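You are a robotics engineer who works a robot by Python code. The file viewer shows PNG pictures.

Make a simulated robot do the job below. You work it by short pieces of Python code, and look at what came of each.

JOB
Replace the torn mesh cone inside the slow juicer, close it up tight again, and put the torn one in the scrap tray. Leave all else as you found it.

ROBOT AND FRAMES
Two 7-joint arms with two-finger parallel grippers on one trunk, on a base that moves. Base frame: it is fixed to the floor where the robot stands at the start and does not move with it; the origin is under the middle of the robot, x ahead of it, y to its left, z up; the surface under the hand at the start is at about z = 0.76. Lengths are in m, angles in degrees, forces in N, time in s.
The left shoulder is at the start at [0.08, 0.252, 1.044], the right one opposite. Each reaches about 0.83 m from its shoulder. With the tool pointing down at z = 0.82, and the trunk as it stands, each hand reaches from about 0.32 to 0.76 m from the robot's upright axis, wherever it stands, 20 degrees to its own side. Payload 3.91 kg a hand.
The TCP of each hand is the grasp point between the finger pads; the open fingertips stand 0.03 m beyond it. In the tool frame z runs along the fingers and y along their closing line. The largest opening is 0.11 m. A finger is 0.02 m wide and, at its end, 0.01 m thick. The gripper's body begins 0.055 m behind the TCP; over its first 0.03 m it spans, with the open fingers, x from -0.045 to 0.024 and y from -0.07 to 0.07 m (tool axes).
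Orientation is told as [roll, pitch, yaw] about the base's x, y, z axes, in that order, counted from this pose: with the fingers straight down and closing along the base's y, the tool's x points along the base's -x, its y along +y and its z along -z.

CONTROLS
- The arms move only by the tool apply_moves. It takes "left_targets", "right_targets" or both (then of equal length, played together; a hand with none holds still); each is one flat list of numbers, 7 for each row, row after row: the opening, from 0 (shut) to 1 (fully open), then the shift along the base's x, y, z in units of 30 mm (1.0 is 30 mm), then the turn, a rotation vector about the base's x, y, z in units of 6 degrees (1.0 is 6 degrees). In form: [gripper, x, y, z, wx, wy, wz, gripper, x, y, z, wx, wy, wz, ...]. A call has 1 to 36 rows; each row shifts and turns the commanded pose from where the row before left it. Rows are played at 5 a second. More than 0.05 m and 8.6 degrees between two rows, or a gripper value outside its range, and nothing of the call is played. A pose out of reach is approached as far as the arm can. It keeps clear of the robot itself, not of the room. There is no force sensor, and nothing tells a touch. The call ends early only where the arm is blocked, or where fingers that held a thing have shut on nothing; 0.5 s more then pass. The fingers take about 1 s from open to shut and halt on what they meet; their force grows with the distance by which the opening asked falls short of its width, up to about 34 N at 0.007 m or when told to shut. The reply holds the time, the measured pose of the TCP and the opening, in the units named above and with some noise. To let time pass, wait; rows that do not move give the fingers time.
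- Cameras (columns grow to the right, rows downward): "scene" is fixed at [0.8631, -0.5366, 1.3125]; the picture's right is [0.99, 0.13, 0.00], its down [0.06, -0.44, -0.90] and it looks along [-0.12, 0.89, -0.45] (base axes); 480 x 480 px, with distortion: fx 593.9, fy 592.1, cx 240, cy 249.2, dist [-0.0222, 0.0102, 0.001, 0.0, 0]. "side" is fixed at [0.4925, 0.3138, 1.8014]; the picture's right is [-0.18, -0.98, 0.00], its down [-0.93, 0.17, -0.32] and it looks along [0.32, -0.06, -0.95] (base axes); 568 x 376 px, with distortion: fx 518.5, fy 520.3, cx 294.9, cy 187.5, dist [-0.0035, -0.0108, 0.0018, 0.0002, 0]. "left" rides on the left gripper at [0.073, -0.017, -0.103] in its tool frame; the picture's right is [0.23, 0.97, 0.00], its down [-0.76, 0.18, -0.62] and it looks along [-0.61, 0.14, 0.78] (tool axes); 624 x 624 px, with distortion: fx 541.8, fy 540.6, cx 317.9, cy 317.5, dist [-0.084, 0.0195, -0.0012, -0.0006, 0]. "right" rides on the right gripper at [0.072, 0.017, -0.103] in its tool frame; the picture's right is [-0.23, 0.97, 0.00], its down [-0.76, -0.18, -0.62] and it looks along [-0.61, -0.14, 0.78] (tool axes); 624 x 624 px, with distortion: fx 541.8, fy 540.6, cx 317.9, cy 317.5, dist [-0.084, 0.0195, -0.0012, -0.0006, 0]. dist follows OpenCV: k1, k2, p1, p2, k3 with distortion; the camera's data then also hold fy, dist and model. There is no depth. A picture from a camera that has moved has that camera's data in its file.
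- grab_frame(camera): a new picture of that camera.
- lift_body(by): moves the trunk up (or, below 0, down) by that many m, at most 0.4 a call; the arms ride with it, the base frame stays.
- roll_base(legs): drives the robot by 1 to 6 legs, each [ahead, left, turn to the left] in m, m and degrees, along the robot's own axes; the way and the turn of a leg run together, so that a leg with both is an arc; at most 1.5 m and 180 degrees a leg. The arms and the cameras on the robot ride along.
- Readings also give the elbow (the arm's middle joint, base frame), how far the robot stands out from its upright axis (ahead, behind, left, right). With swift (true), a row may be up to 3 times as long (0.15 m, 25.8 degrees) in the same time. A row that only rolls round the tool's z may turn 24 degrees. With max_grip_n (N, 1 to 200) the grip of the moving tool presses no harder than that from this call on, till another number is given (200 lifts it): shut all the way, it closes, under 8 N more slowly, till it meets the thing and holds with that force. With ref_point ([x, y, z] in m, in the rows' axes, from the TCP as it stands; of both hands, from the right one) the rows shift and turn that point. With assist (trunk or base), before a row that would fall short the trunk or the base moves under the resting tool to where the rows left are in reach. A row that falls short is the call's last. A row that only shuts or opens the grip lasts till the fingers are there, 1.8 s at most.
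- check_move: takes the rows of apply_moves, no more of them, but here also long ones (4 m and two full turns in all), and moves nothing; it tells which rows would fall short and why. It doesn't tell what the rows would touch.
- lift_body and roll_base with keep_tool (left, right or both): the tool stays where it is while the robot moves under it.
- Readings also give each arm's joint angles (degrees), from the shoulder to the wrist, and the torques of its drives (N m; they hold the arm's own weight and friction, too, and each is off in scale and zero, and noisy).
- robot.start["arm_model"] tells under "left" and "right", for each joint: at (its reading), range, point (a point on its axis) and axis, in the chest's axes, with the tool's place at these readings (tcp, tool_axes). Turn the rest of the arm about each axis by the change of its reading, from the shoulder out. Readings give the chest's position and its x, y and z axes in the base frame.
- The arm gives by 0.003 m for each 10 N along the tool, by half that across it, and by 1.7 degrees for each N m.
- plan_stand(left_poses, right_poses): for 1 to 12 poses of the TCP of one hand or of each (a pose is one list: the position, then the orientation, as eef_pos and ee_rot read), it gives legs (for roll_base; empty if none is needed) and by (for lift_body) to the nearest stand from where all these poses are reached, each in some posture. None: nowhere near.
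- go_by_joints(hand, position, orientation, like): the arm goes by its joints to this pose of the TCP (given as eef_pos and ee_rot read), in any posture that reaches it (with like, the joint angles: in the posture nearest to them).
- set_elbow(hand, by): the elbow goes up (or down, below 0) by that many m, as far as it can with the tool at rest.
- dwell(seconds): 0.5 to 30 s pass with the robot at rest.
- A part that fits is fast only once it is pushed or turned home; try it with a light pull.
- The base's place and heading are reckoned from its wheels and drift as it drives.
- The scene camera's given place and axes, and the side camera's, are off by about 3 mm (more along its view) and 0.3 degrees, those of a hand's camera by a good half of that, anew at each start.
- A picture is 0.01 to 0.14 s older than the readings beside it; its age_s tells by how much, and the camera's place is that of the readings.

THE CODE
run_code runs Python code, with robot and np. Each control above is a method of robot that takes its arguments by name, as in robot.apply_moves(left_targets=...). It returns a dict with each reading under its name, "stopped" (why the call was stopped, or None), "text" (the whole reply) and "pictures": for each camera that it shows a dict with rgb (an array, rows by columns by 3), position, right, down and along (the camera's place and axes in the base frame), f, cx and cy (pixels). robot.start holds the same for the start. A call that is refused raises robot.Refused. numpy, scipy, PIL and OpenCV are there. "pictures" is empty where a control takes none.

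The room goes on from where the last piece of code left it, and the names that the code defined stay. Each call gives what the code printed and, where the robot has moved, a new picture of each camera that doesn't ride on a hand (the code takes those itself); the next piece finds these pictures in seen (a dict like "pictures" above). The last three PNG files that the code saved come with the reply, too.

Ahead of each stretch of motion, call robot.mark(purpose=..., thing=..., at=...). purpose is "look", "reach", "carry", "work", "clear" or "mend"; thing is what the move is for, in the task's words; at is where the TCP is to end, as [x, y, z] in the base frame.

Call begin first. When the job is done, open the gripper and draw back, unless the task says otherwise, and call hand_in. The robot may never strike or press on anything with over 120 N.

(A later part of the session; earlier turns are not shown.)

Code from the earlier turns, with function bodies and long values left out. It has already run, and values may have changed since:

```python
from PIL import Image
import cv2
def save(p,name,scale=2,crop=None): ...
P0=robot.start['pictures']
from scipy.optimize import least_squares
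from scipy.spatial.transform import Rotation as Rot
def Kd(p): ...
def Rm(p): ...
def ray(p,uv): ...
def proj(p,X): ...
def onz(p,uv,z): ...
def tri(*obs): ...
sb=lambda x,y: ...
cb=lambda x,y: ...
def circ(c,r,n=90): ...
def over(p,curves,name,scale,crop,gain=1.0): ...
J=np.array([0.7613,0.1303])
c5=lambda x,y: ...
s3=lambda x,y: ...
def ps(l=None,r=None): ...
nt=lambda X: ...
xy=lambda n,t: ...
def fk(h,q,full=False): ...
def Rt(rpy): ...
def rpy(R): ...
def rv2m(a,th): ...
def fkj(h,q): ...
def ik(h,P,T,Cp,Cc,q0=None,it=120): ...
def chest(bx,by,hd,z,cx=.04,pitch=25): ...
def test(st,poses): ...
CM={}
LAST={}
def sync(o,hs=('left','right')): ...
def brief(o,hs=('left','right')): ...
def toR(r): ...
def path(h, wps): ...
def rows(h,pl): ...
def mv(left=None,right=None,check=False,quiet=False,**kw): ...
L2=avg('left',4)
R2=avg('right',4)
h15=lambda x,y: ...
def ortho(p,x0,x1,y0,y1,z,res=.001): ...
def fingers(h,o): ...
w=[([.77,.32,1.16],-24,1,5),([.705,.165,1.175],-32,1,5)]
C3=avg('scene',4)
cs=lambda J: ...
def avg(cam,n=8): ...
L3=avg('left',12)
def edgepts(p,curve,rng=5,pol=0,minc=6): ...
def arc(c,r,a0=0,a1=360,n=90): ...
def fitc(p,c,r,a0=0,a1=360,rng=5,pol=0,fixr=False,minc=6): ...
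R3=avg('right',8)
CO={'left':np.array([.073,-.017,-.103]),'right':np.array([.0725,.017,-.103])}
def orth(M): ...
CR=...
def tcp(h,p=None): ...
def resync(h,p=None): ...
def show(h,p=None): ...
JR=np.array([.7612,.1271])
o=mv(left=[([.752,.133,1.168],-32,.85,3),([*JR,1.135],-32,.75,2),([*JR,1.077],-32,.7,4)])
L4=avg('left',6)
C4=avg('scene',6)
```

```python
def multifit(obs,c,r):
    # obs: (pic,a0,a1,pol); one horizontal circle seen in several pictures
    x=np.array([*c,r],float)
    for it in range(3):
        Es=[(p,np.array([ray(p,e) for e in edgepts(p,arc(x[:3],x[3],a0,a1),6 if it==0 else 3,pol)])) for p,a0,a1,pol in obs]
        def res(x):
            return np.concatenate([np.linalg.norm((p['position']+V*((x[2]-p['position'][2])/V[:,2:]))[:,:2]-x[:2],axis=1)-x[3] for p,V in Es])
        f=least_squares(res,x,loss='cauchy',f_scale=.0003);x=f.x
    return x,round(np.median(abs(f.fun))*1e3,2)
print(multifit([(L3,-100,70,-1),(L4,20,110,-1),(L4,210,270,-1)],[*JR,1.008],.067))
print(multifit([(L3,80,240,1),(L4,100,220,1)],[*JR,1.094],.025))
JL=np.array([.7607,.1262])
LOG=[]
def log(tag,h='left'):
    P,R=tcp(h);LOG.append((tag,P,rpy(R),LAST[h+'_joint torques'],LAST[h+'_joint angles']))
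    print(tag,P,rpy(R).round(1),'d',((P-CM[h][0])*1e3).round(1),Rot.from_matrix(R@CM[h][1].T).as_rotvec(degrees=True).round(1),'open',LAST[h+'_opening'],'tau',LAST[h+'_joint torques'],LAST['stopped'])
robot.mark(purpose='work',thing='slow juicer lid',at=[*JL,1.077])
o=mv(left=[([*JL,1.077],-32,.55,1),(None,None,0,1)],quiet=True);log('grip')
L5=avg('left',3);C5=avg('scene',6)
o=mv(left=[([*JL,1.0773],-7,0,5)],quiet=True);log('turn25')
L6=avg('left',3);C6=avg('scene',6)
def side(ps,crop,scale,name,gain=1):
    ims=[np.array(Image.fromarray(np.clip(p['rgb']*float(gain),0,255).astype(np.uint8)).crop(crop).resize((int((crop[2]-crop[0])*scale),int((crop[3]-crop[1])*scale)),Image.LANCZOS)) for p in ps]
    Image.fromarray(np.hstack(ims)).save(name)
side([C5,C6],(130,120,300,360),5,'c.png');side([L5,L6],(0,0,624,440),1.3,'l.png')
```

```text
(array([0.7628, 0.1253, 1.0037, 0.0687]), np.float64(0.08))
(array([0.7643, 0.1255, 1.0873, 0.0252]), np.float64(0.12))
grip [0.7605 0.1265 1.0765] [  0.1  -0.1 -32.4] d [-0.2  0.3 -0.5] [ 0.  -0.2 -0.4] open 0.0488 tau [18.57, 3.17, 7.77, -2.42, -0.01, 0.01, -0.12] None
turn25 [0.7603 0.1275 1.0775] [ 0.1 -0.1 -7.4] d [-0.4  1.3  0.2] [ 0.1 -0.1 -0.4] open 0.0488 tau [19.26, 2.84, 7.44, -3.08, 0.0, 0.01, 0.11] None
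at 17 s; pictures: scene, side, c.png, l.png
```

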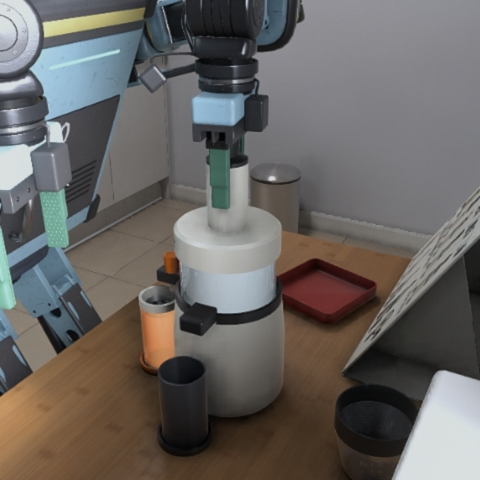

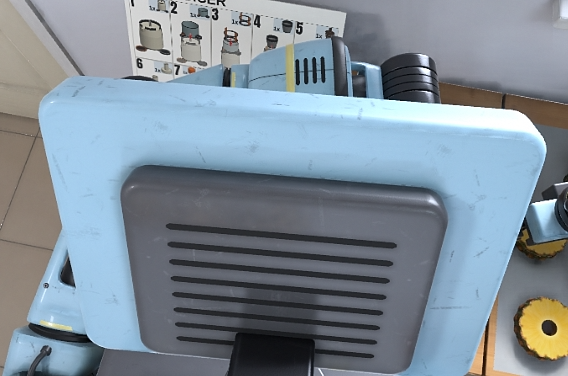

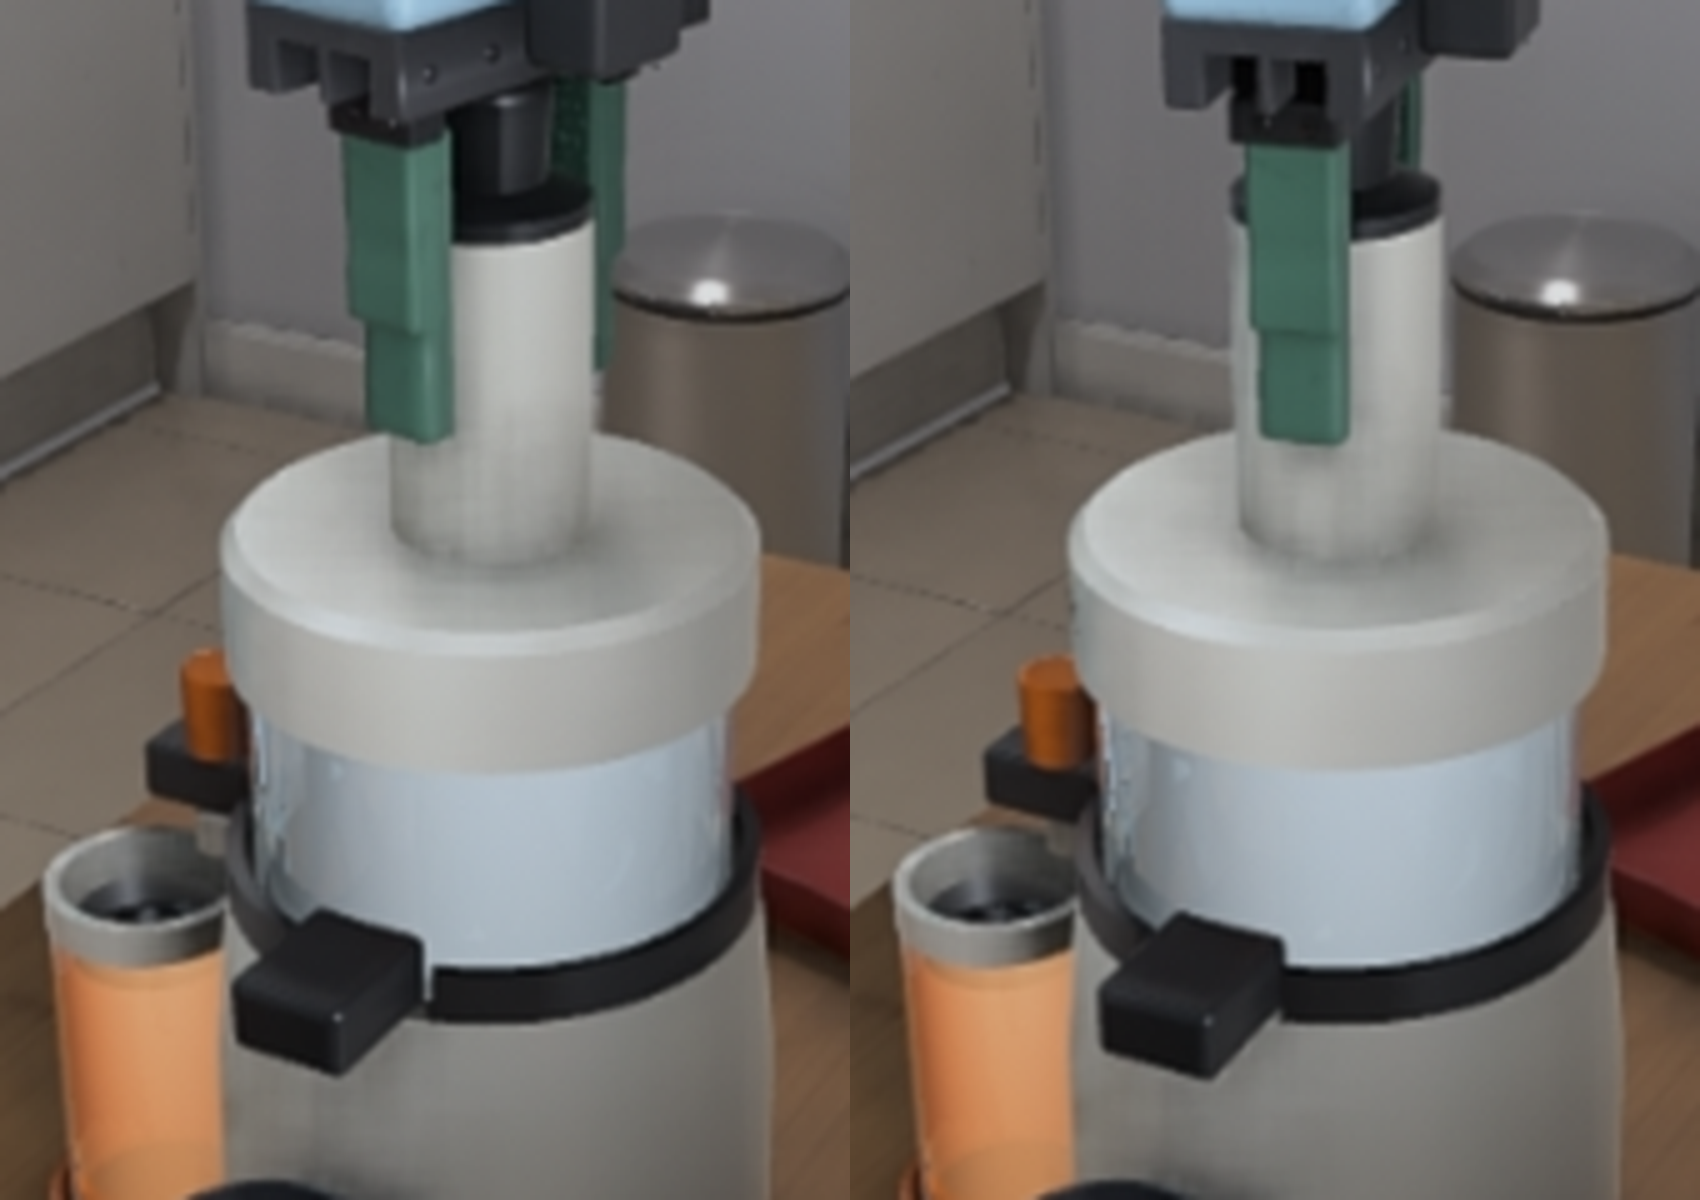

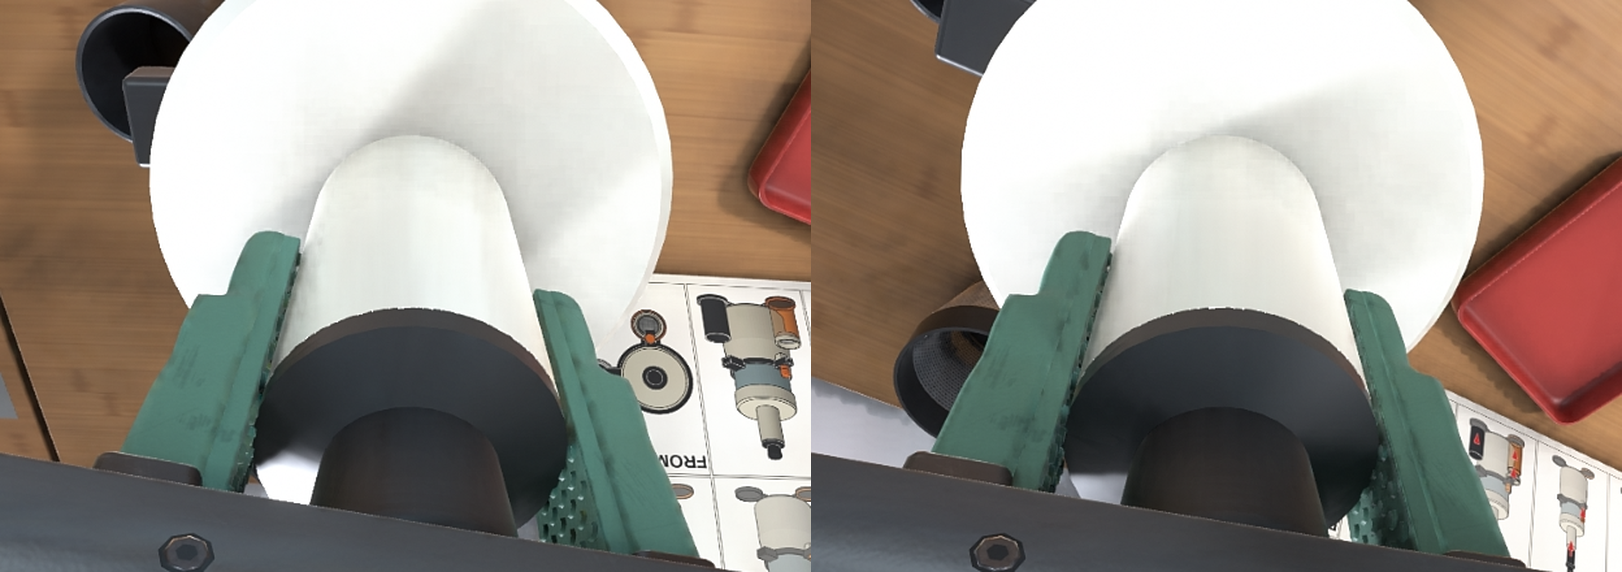

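```python
def vedge(p,x0,x1,y0,y1,pol):
    g=p['rgb'][y0:y1,x0:x1].astype(float);g=g.mean(1);d=np.diff(g,axis=0);m=np.linalg.norm(d,axis=1) if pol==0 else pol*d.mean(1)
    i=m.argmax();a=max(i-2,0);w=np.clip(m[a:i+3],0,None)**2;return round(y0+.5+(np.arange(a,a+len(w))@w)/w.sum(),2)
def shift(pa,pb,box):
    x0,y0,x1,y1=box;A=cv2.GaussianBlur(pa['rgb'].astype(np.float32),(0,0),.8);B=cv2.GaussianBlur(pb['rgb'].astype(np.float32),(0,0),.8)
    X,Y=np.meshgrid(np.arange(x0,x1),np.arange(y0,y1));a=A[y0:y1,x0:x1]
    from scipy.ndimage import map_coordinates
    def res(s): return (np.stack([map_coordinates(B[...,k],[Y+s[1],X+s[0]],order=1) for k in range(3)],-1)*s[2]-a).ravel()
    return least_squares(res,[.1,.1,1],diff_step=None).x[:2].round(2)
def lidstate(C): print('   lid bottom',vedge(C,222,234,264,284,0),'flange',vedge(C,236,241,160,174,1),'spout',shift(C6,C,(176,314,204,334)),'plug',shift(C6,C,(158,262,174,282)),'cup',shift(C6,C,(155,350,210,400)))
for C in(C4,C5,C6): lidstate(C)
o=mv(left=[([*JL,1.0788],10,0,4)],quiet=True);log('turn42')
L7=avg('left',3);C7=avg('scene',6);lidstate(C7)
side([C6,C7],(130,120,300,360),5,'c.png')
```

```text
lid bottom 274.41 flange 167.72 spout [-2.9  -0.73] plug [ 2.15 -1.34] cup [ 0.01 -0.01]
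   lid bottom 274.39 flange 167.72 spout [-3.1  -0.87] plug [ 2.18 -1.37] cup [ 0.01 -0.01]
   lid bottom 273.69 flange 166.88 spout [0. 0.] plug [0. 0.] cup [ 0. -0.]
turn42 [0.7595 0.1272 1.0782] [-0.  -0.1  9.9] d [-1.2  1.  -0.6] [-0.  -0.1 -0.1] open 0.0488 tau [19.23, 3.77, 9.31, -3.36, -0.18, -0.59, -0.1] None
   lid bottom 273.29 flange 166.18 spout [-0.   -0.01] plug [0.07 0.01] cup [ 0.01 -0.  ]
at 18 s; pictures: scene, side, c.png
```

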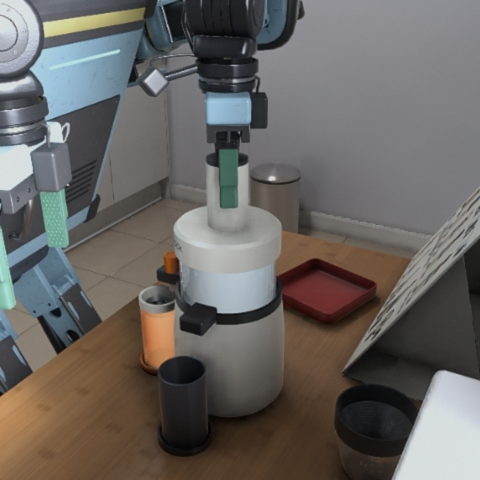

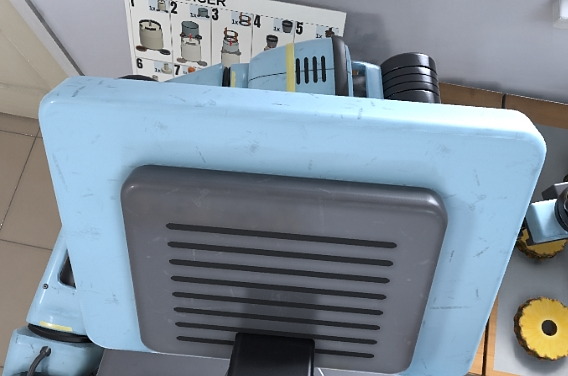

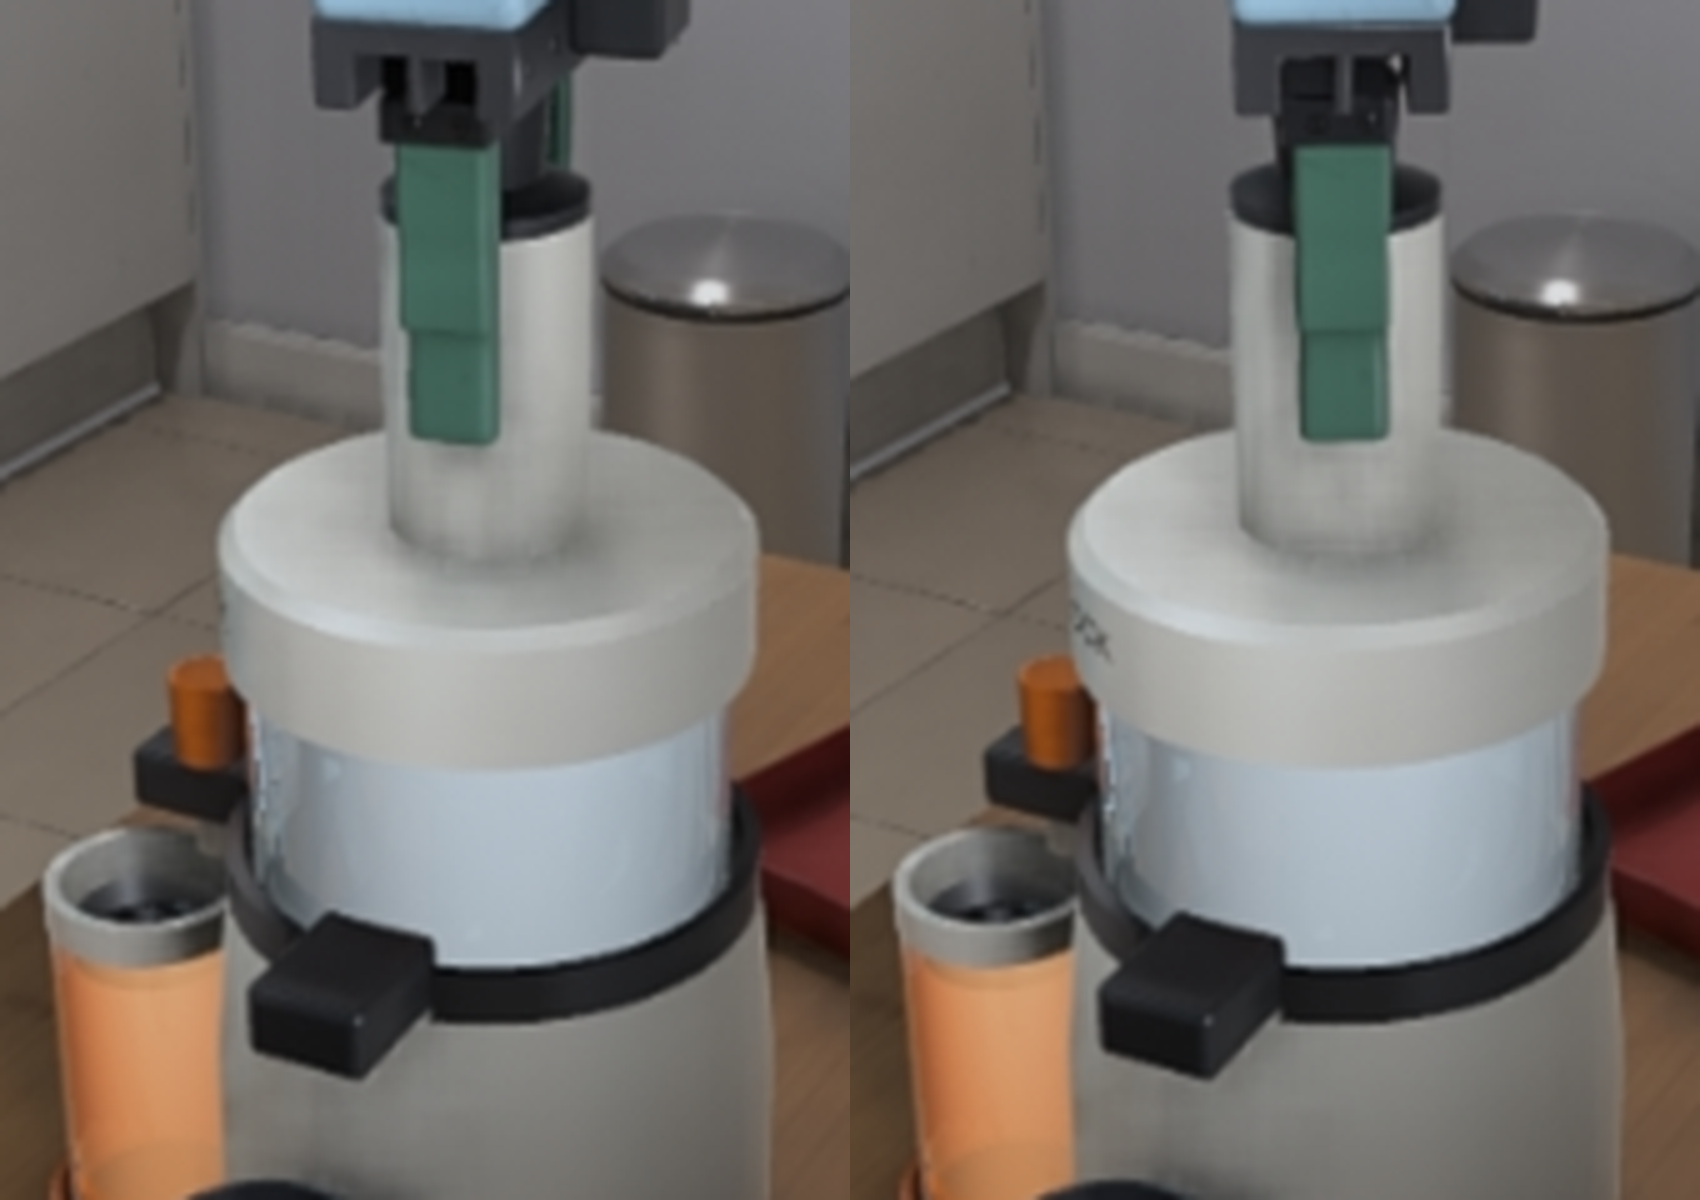

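```python
o=mv(left=[([.7610,.1262,1.0818],32,0,4)],quiet=True);log('turn64')
L8=avg('left',3);C8=avg('scene',6);lidstate(C8)
side([C7,C8],(130,120,300,360),5,'c.png')
```

```text
turn64 [0.7602 0.1275 1.0791] [ 0.1 -0.3 31.7] d [-0.8  1.3 -2.7] [ 0.2 -0.2 -0.3] open 0.0488 tau [22.72, 4.58, 10.14, -4.02, -0.24, 0.07, -0.11] None
   lid bottom 272.51 flange 169.82 spout [-0.32 -0.36] plug [ 1.19 -0.65] cup [0.01 0.  ]
at 19 s; pictures: scene, side, c.png
```

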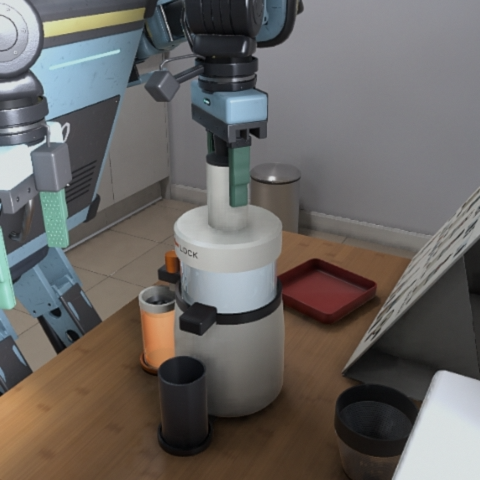

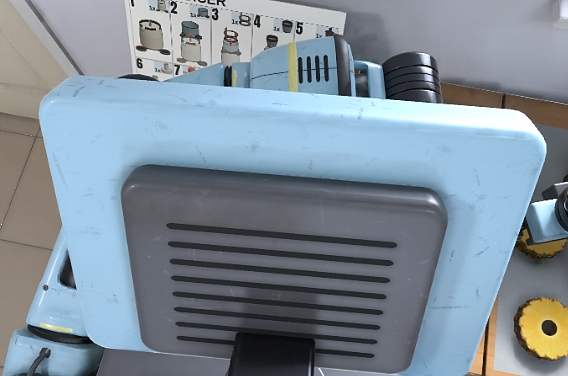

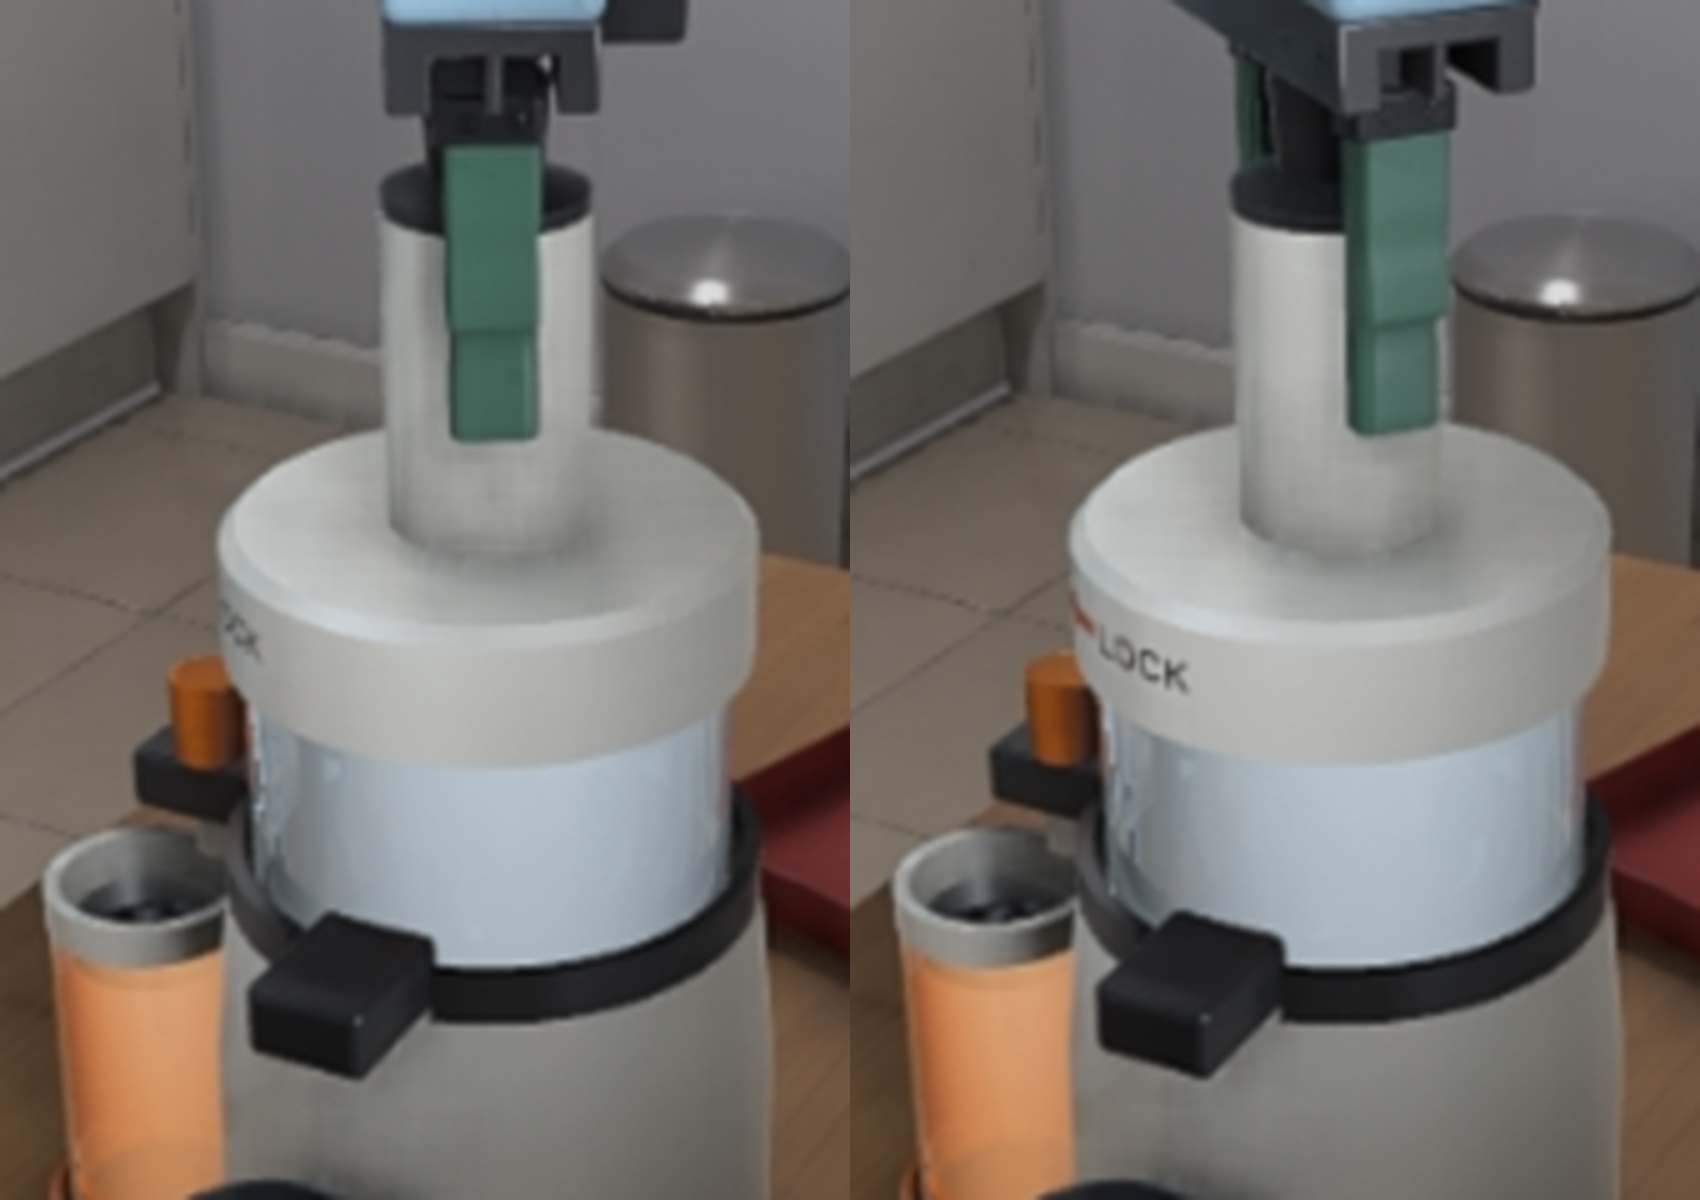

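```python
zt=lambda d:1.0765+.0000335*d
o=mv(left=[([.7608,.1266,zt(120)+.002],88,0,5)],quiet=True);log('turn120')
L9=avg('left',3);C9=avg('scene',6);lidstate(C9)
side([C8,C9],(130,120,300,360),5,'c.png')
```

```text
turn120 [0.76   0.1283 1.082 ] [-0.3 -0.1 87.8] d [-0.8  1.7 -0.5] [ 0.1 -0.3 -0.2] open 0.0488 tau [19.82, 5.11, 7.5, -3.52, -0.21, 0.0, -0.13] None
   lid bottom 270.54 flange 163.41 spout [-0.48  0.  ] plug [ 1.16 -0.23] cup [0.02 0.  ]
at 21 s; pictures: scene, side, c.png
```

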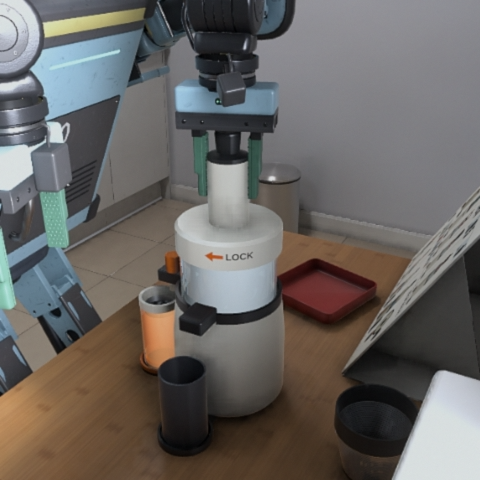

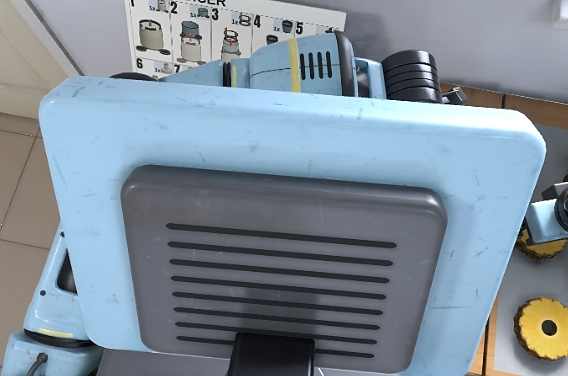

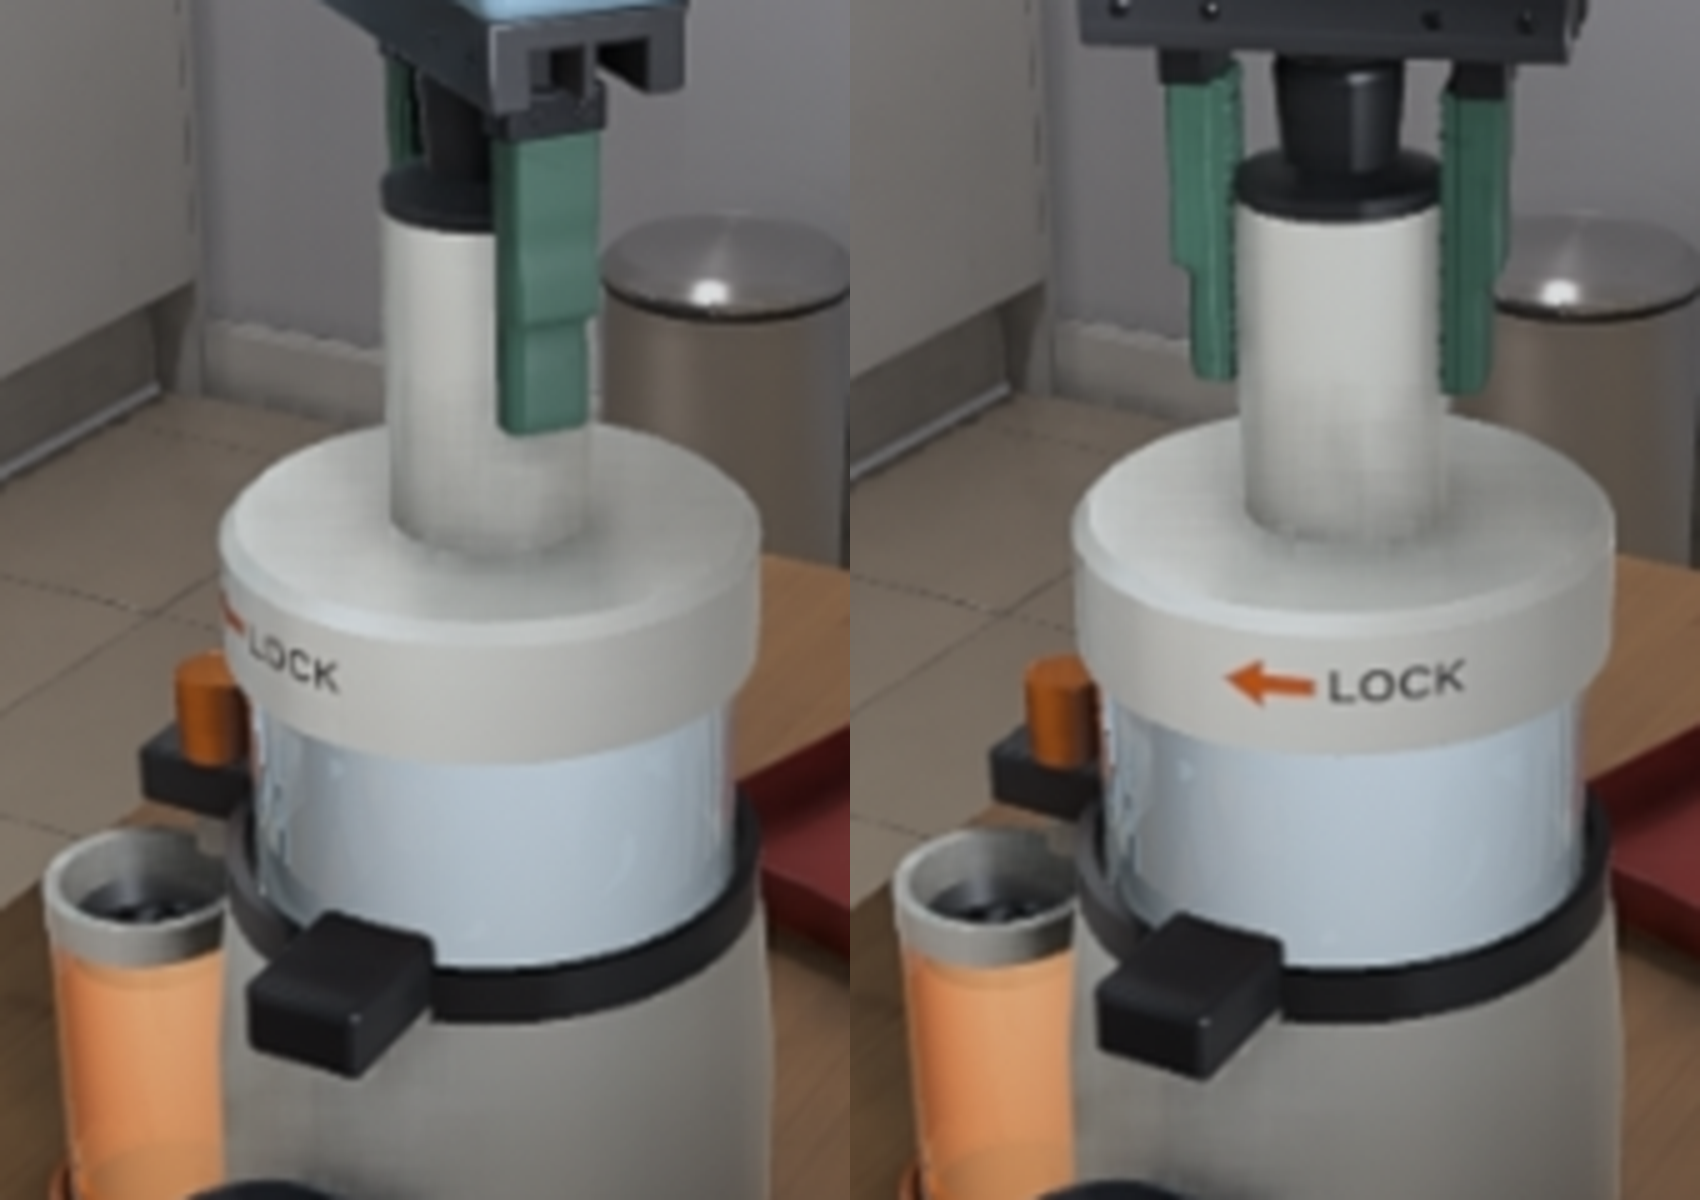

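```python
LD=xy(.50,.60)
robot.mark(purpose='carry',thing='slow juicer lid',at=[*LD,.863])
o=mv(left=[([.7608,.1262,1.0885],88,0,2)],quiet=True);log('lift')
L10=avg('left',3);C10=avg('scene',6);lidstate(C10)
side([C9,C10],(130,120,300,360),5,'c.png')
```

```text
lift [0.7612 0.1279 1.0891] [-0.2 -0.1 87.7] d [0.4 1.7 0.6] [ 0.1 -0.2 -0.3] open 0.0488 tau [19.63, 4.05, 8.53, -4.16, -0.02, 0.08, -0.18] None
   lid bottom 265.76 flange 165.0 spout [-0.56  0.  ] plug [ 1.21 -0.25] cup [0.02 0.  ]
at 21 s; pictures: scene, side, c.png
```

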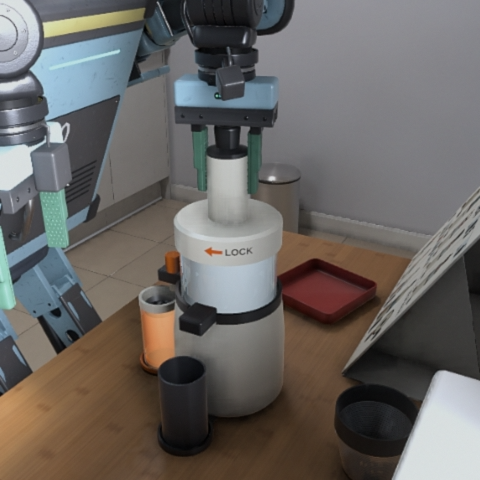

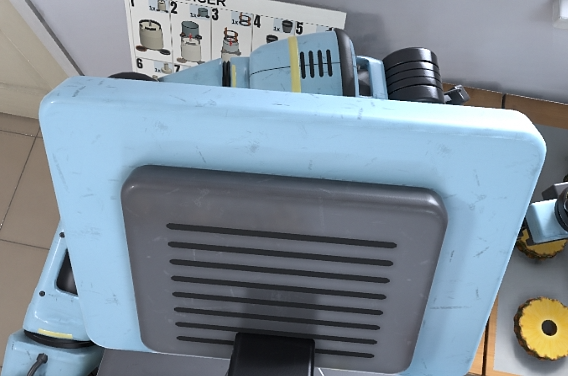

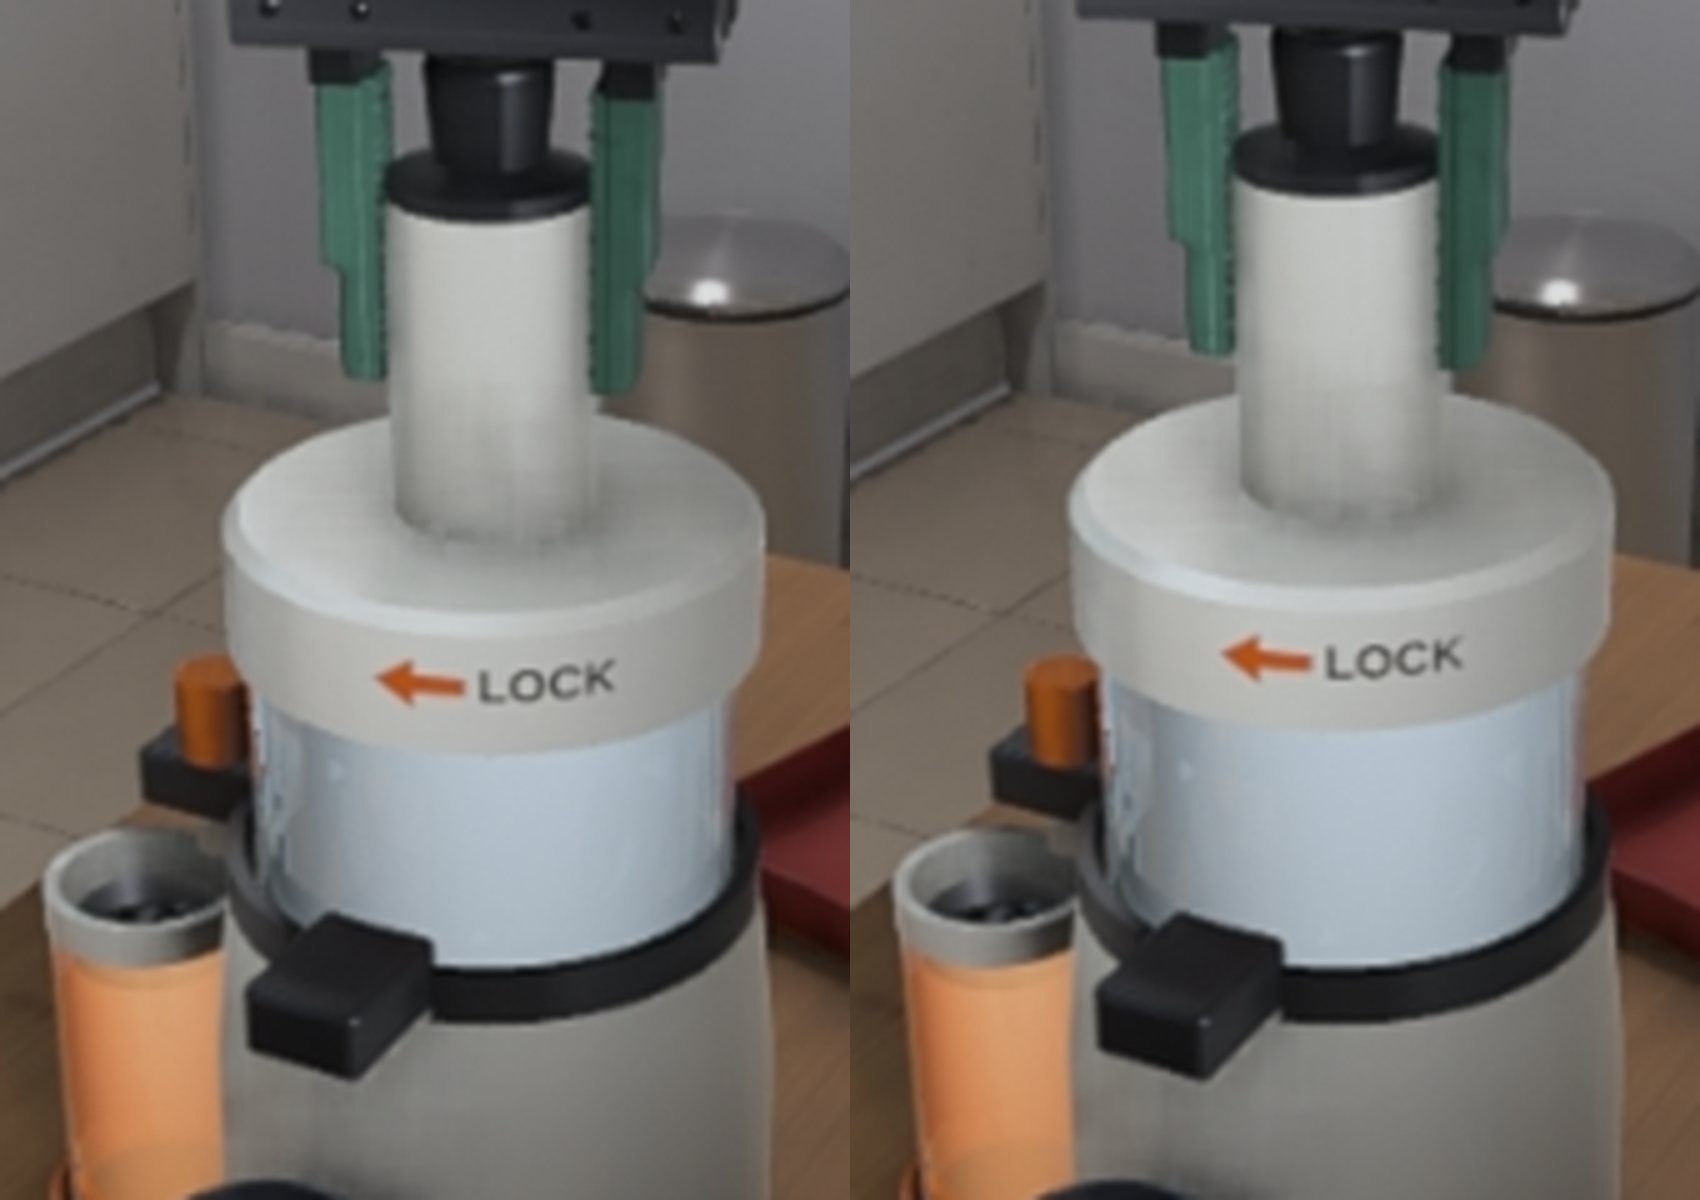

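```python
LD=xy(.505,.555);print(LD)
robot.mark(purpose='carry',thing='slow juicer lid',at=[*LD,.863])
o=mv(left=[([.7608,.1262,1.112],88,0,2),([.7608,.1262,1.155],88,0,2)],quiet=True);log('lift')
L11=avg('left',3);C11=avg('scene',6)
side([C11],(130,120,300,360),6,'c.png')
mv(left=[([.725,.225,1.15],80,0,4),([LD[0]+.003,LD[1]-.004,1.07],65,0,4),([*LD,.92],50,0,5),([*LD,.872],50,0,3)],check=True)
```

```text
[0.6717 0.3345]
lift [0.7588 0.1285 1.1572] [-0.1 -0.3 87.6] d [-2.   2.3  2.2] [ 0.3 -0.1 -0.4] open 0.0488 tau [18.68, 5.17, 7.12, -4.09, -0.17, -0.03, -0.08] None
left 16 max step 0.042763874361347744 3.750000000000006
every row is in reach
at 23 s; pictures: scene, side, c.png
```

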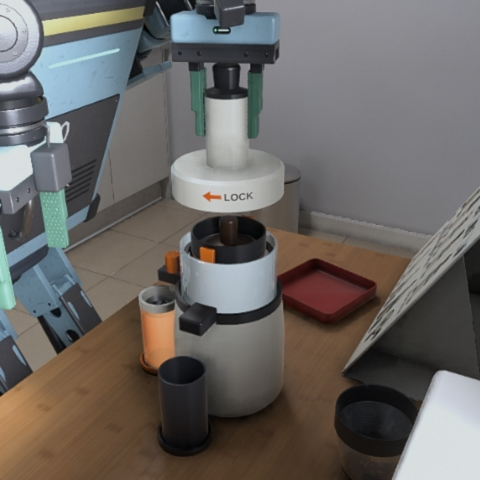

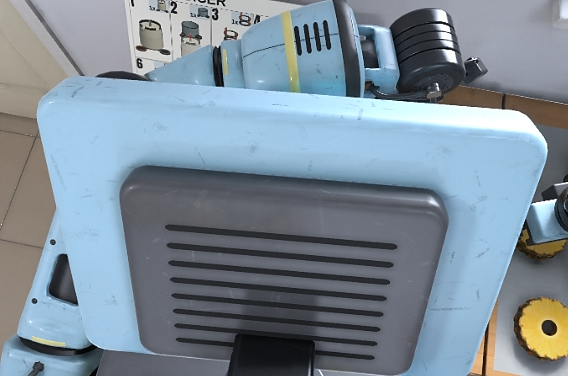

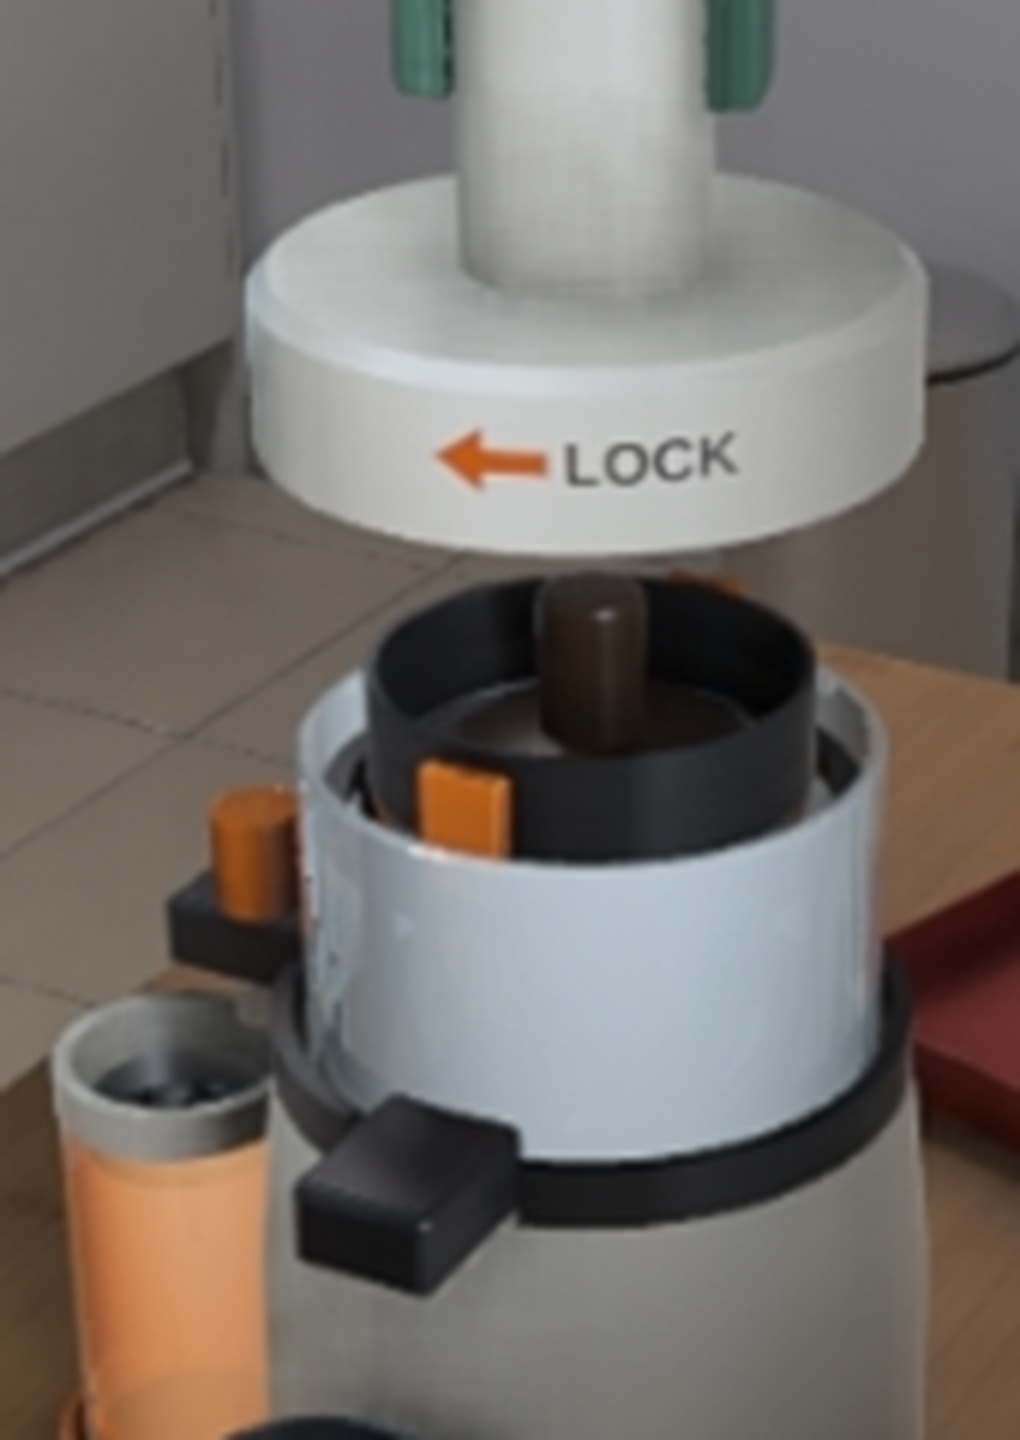

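```python
wl=[([.725,.225,1.15],84,0,4),([LD[0]+.003,LD[1]-.004,1.07],78,0,4),([*LD,.92],70,0,5),([*LD,.869],70,0,3)]
wr=[(None,None,None,5),([.66,.0,1.085],15,.8,5),([.742,.112,1.085],35,.55,6)]
mv(left=wl,right=wr,check=True)
o=mv(left=wl,right=wr);log('lid above table');show('right')
L12=avg('left',3);C12=avg('scene',6);R12=avg('right',6)
save(L12,'l.png',1.5);save(R12,'r.png',2.4,(0,0,624,460))
```

```text
left 16 max step 0.042763874361347744 1.6000000000000139
right 16 max step 0.025211653800643285 3.333333333333341
every row is in reach
left err mm [ 1.   1.  -0.2] deg [ 0.2 -0.2 -0.2]
right err mm [ 0.5 -0.2  0.3] deg [-0.1  0.3 -0.4]
t 26.3 stopped None chest [0.4104, 0.3522, 1.1843]
  left [0.6727, 0.3355, 0.8688] [-0.1, -0.2, 69.8] open 0.0488 
    q [116.2, 16.5, -117.4, 128.7, -104.4, 67.7, 19.2] tau [16.74, 0.59, 7.3, 1.05, 0.02, -0.03, -0.12] el [0.8272, 0.5709, 1.1851]
  right [0.7425, 0.1118, 1.0853] [0.1, 0.3, 34.6] open 0.0605 
    q [115.7, 37.5, -76.0, 115.5, -80.5, 103.4, -150.3] tau [17.43, -0.23, 4.57, -0.11, -0.08, -0.15, 0.35] el [0.5862, -0.1423, 1.2011]
lid above table [0.6722 0.3355 0.869 ] [-0.  -0.2 69.8] d [0.5 1.  0. ] [ 0.2 -0.1 -0.2] open 0.0488 tau [16.74, 0.59, 7.3, 1.05, 0.02, -0.03, -0.12] None
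right tcp [0.7427 0.1121 1.0845] [ 0.08  0.32 34.68] cmd diff mm [ 0.7  0.1 -0.5] deg [-0.12  0.31 -0.32]
at 26 s; pictures: scene, side, l.png, r.png
```

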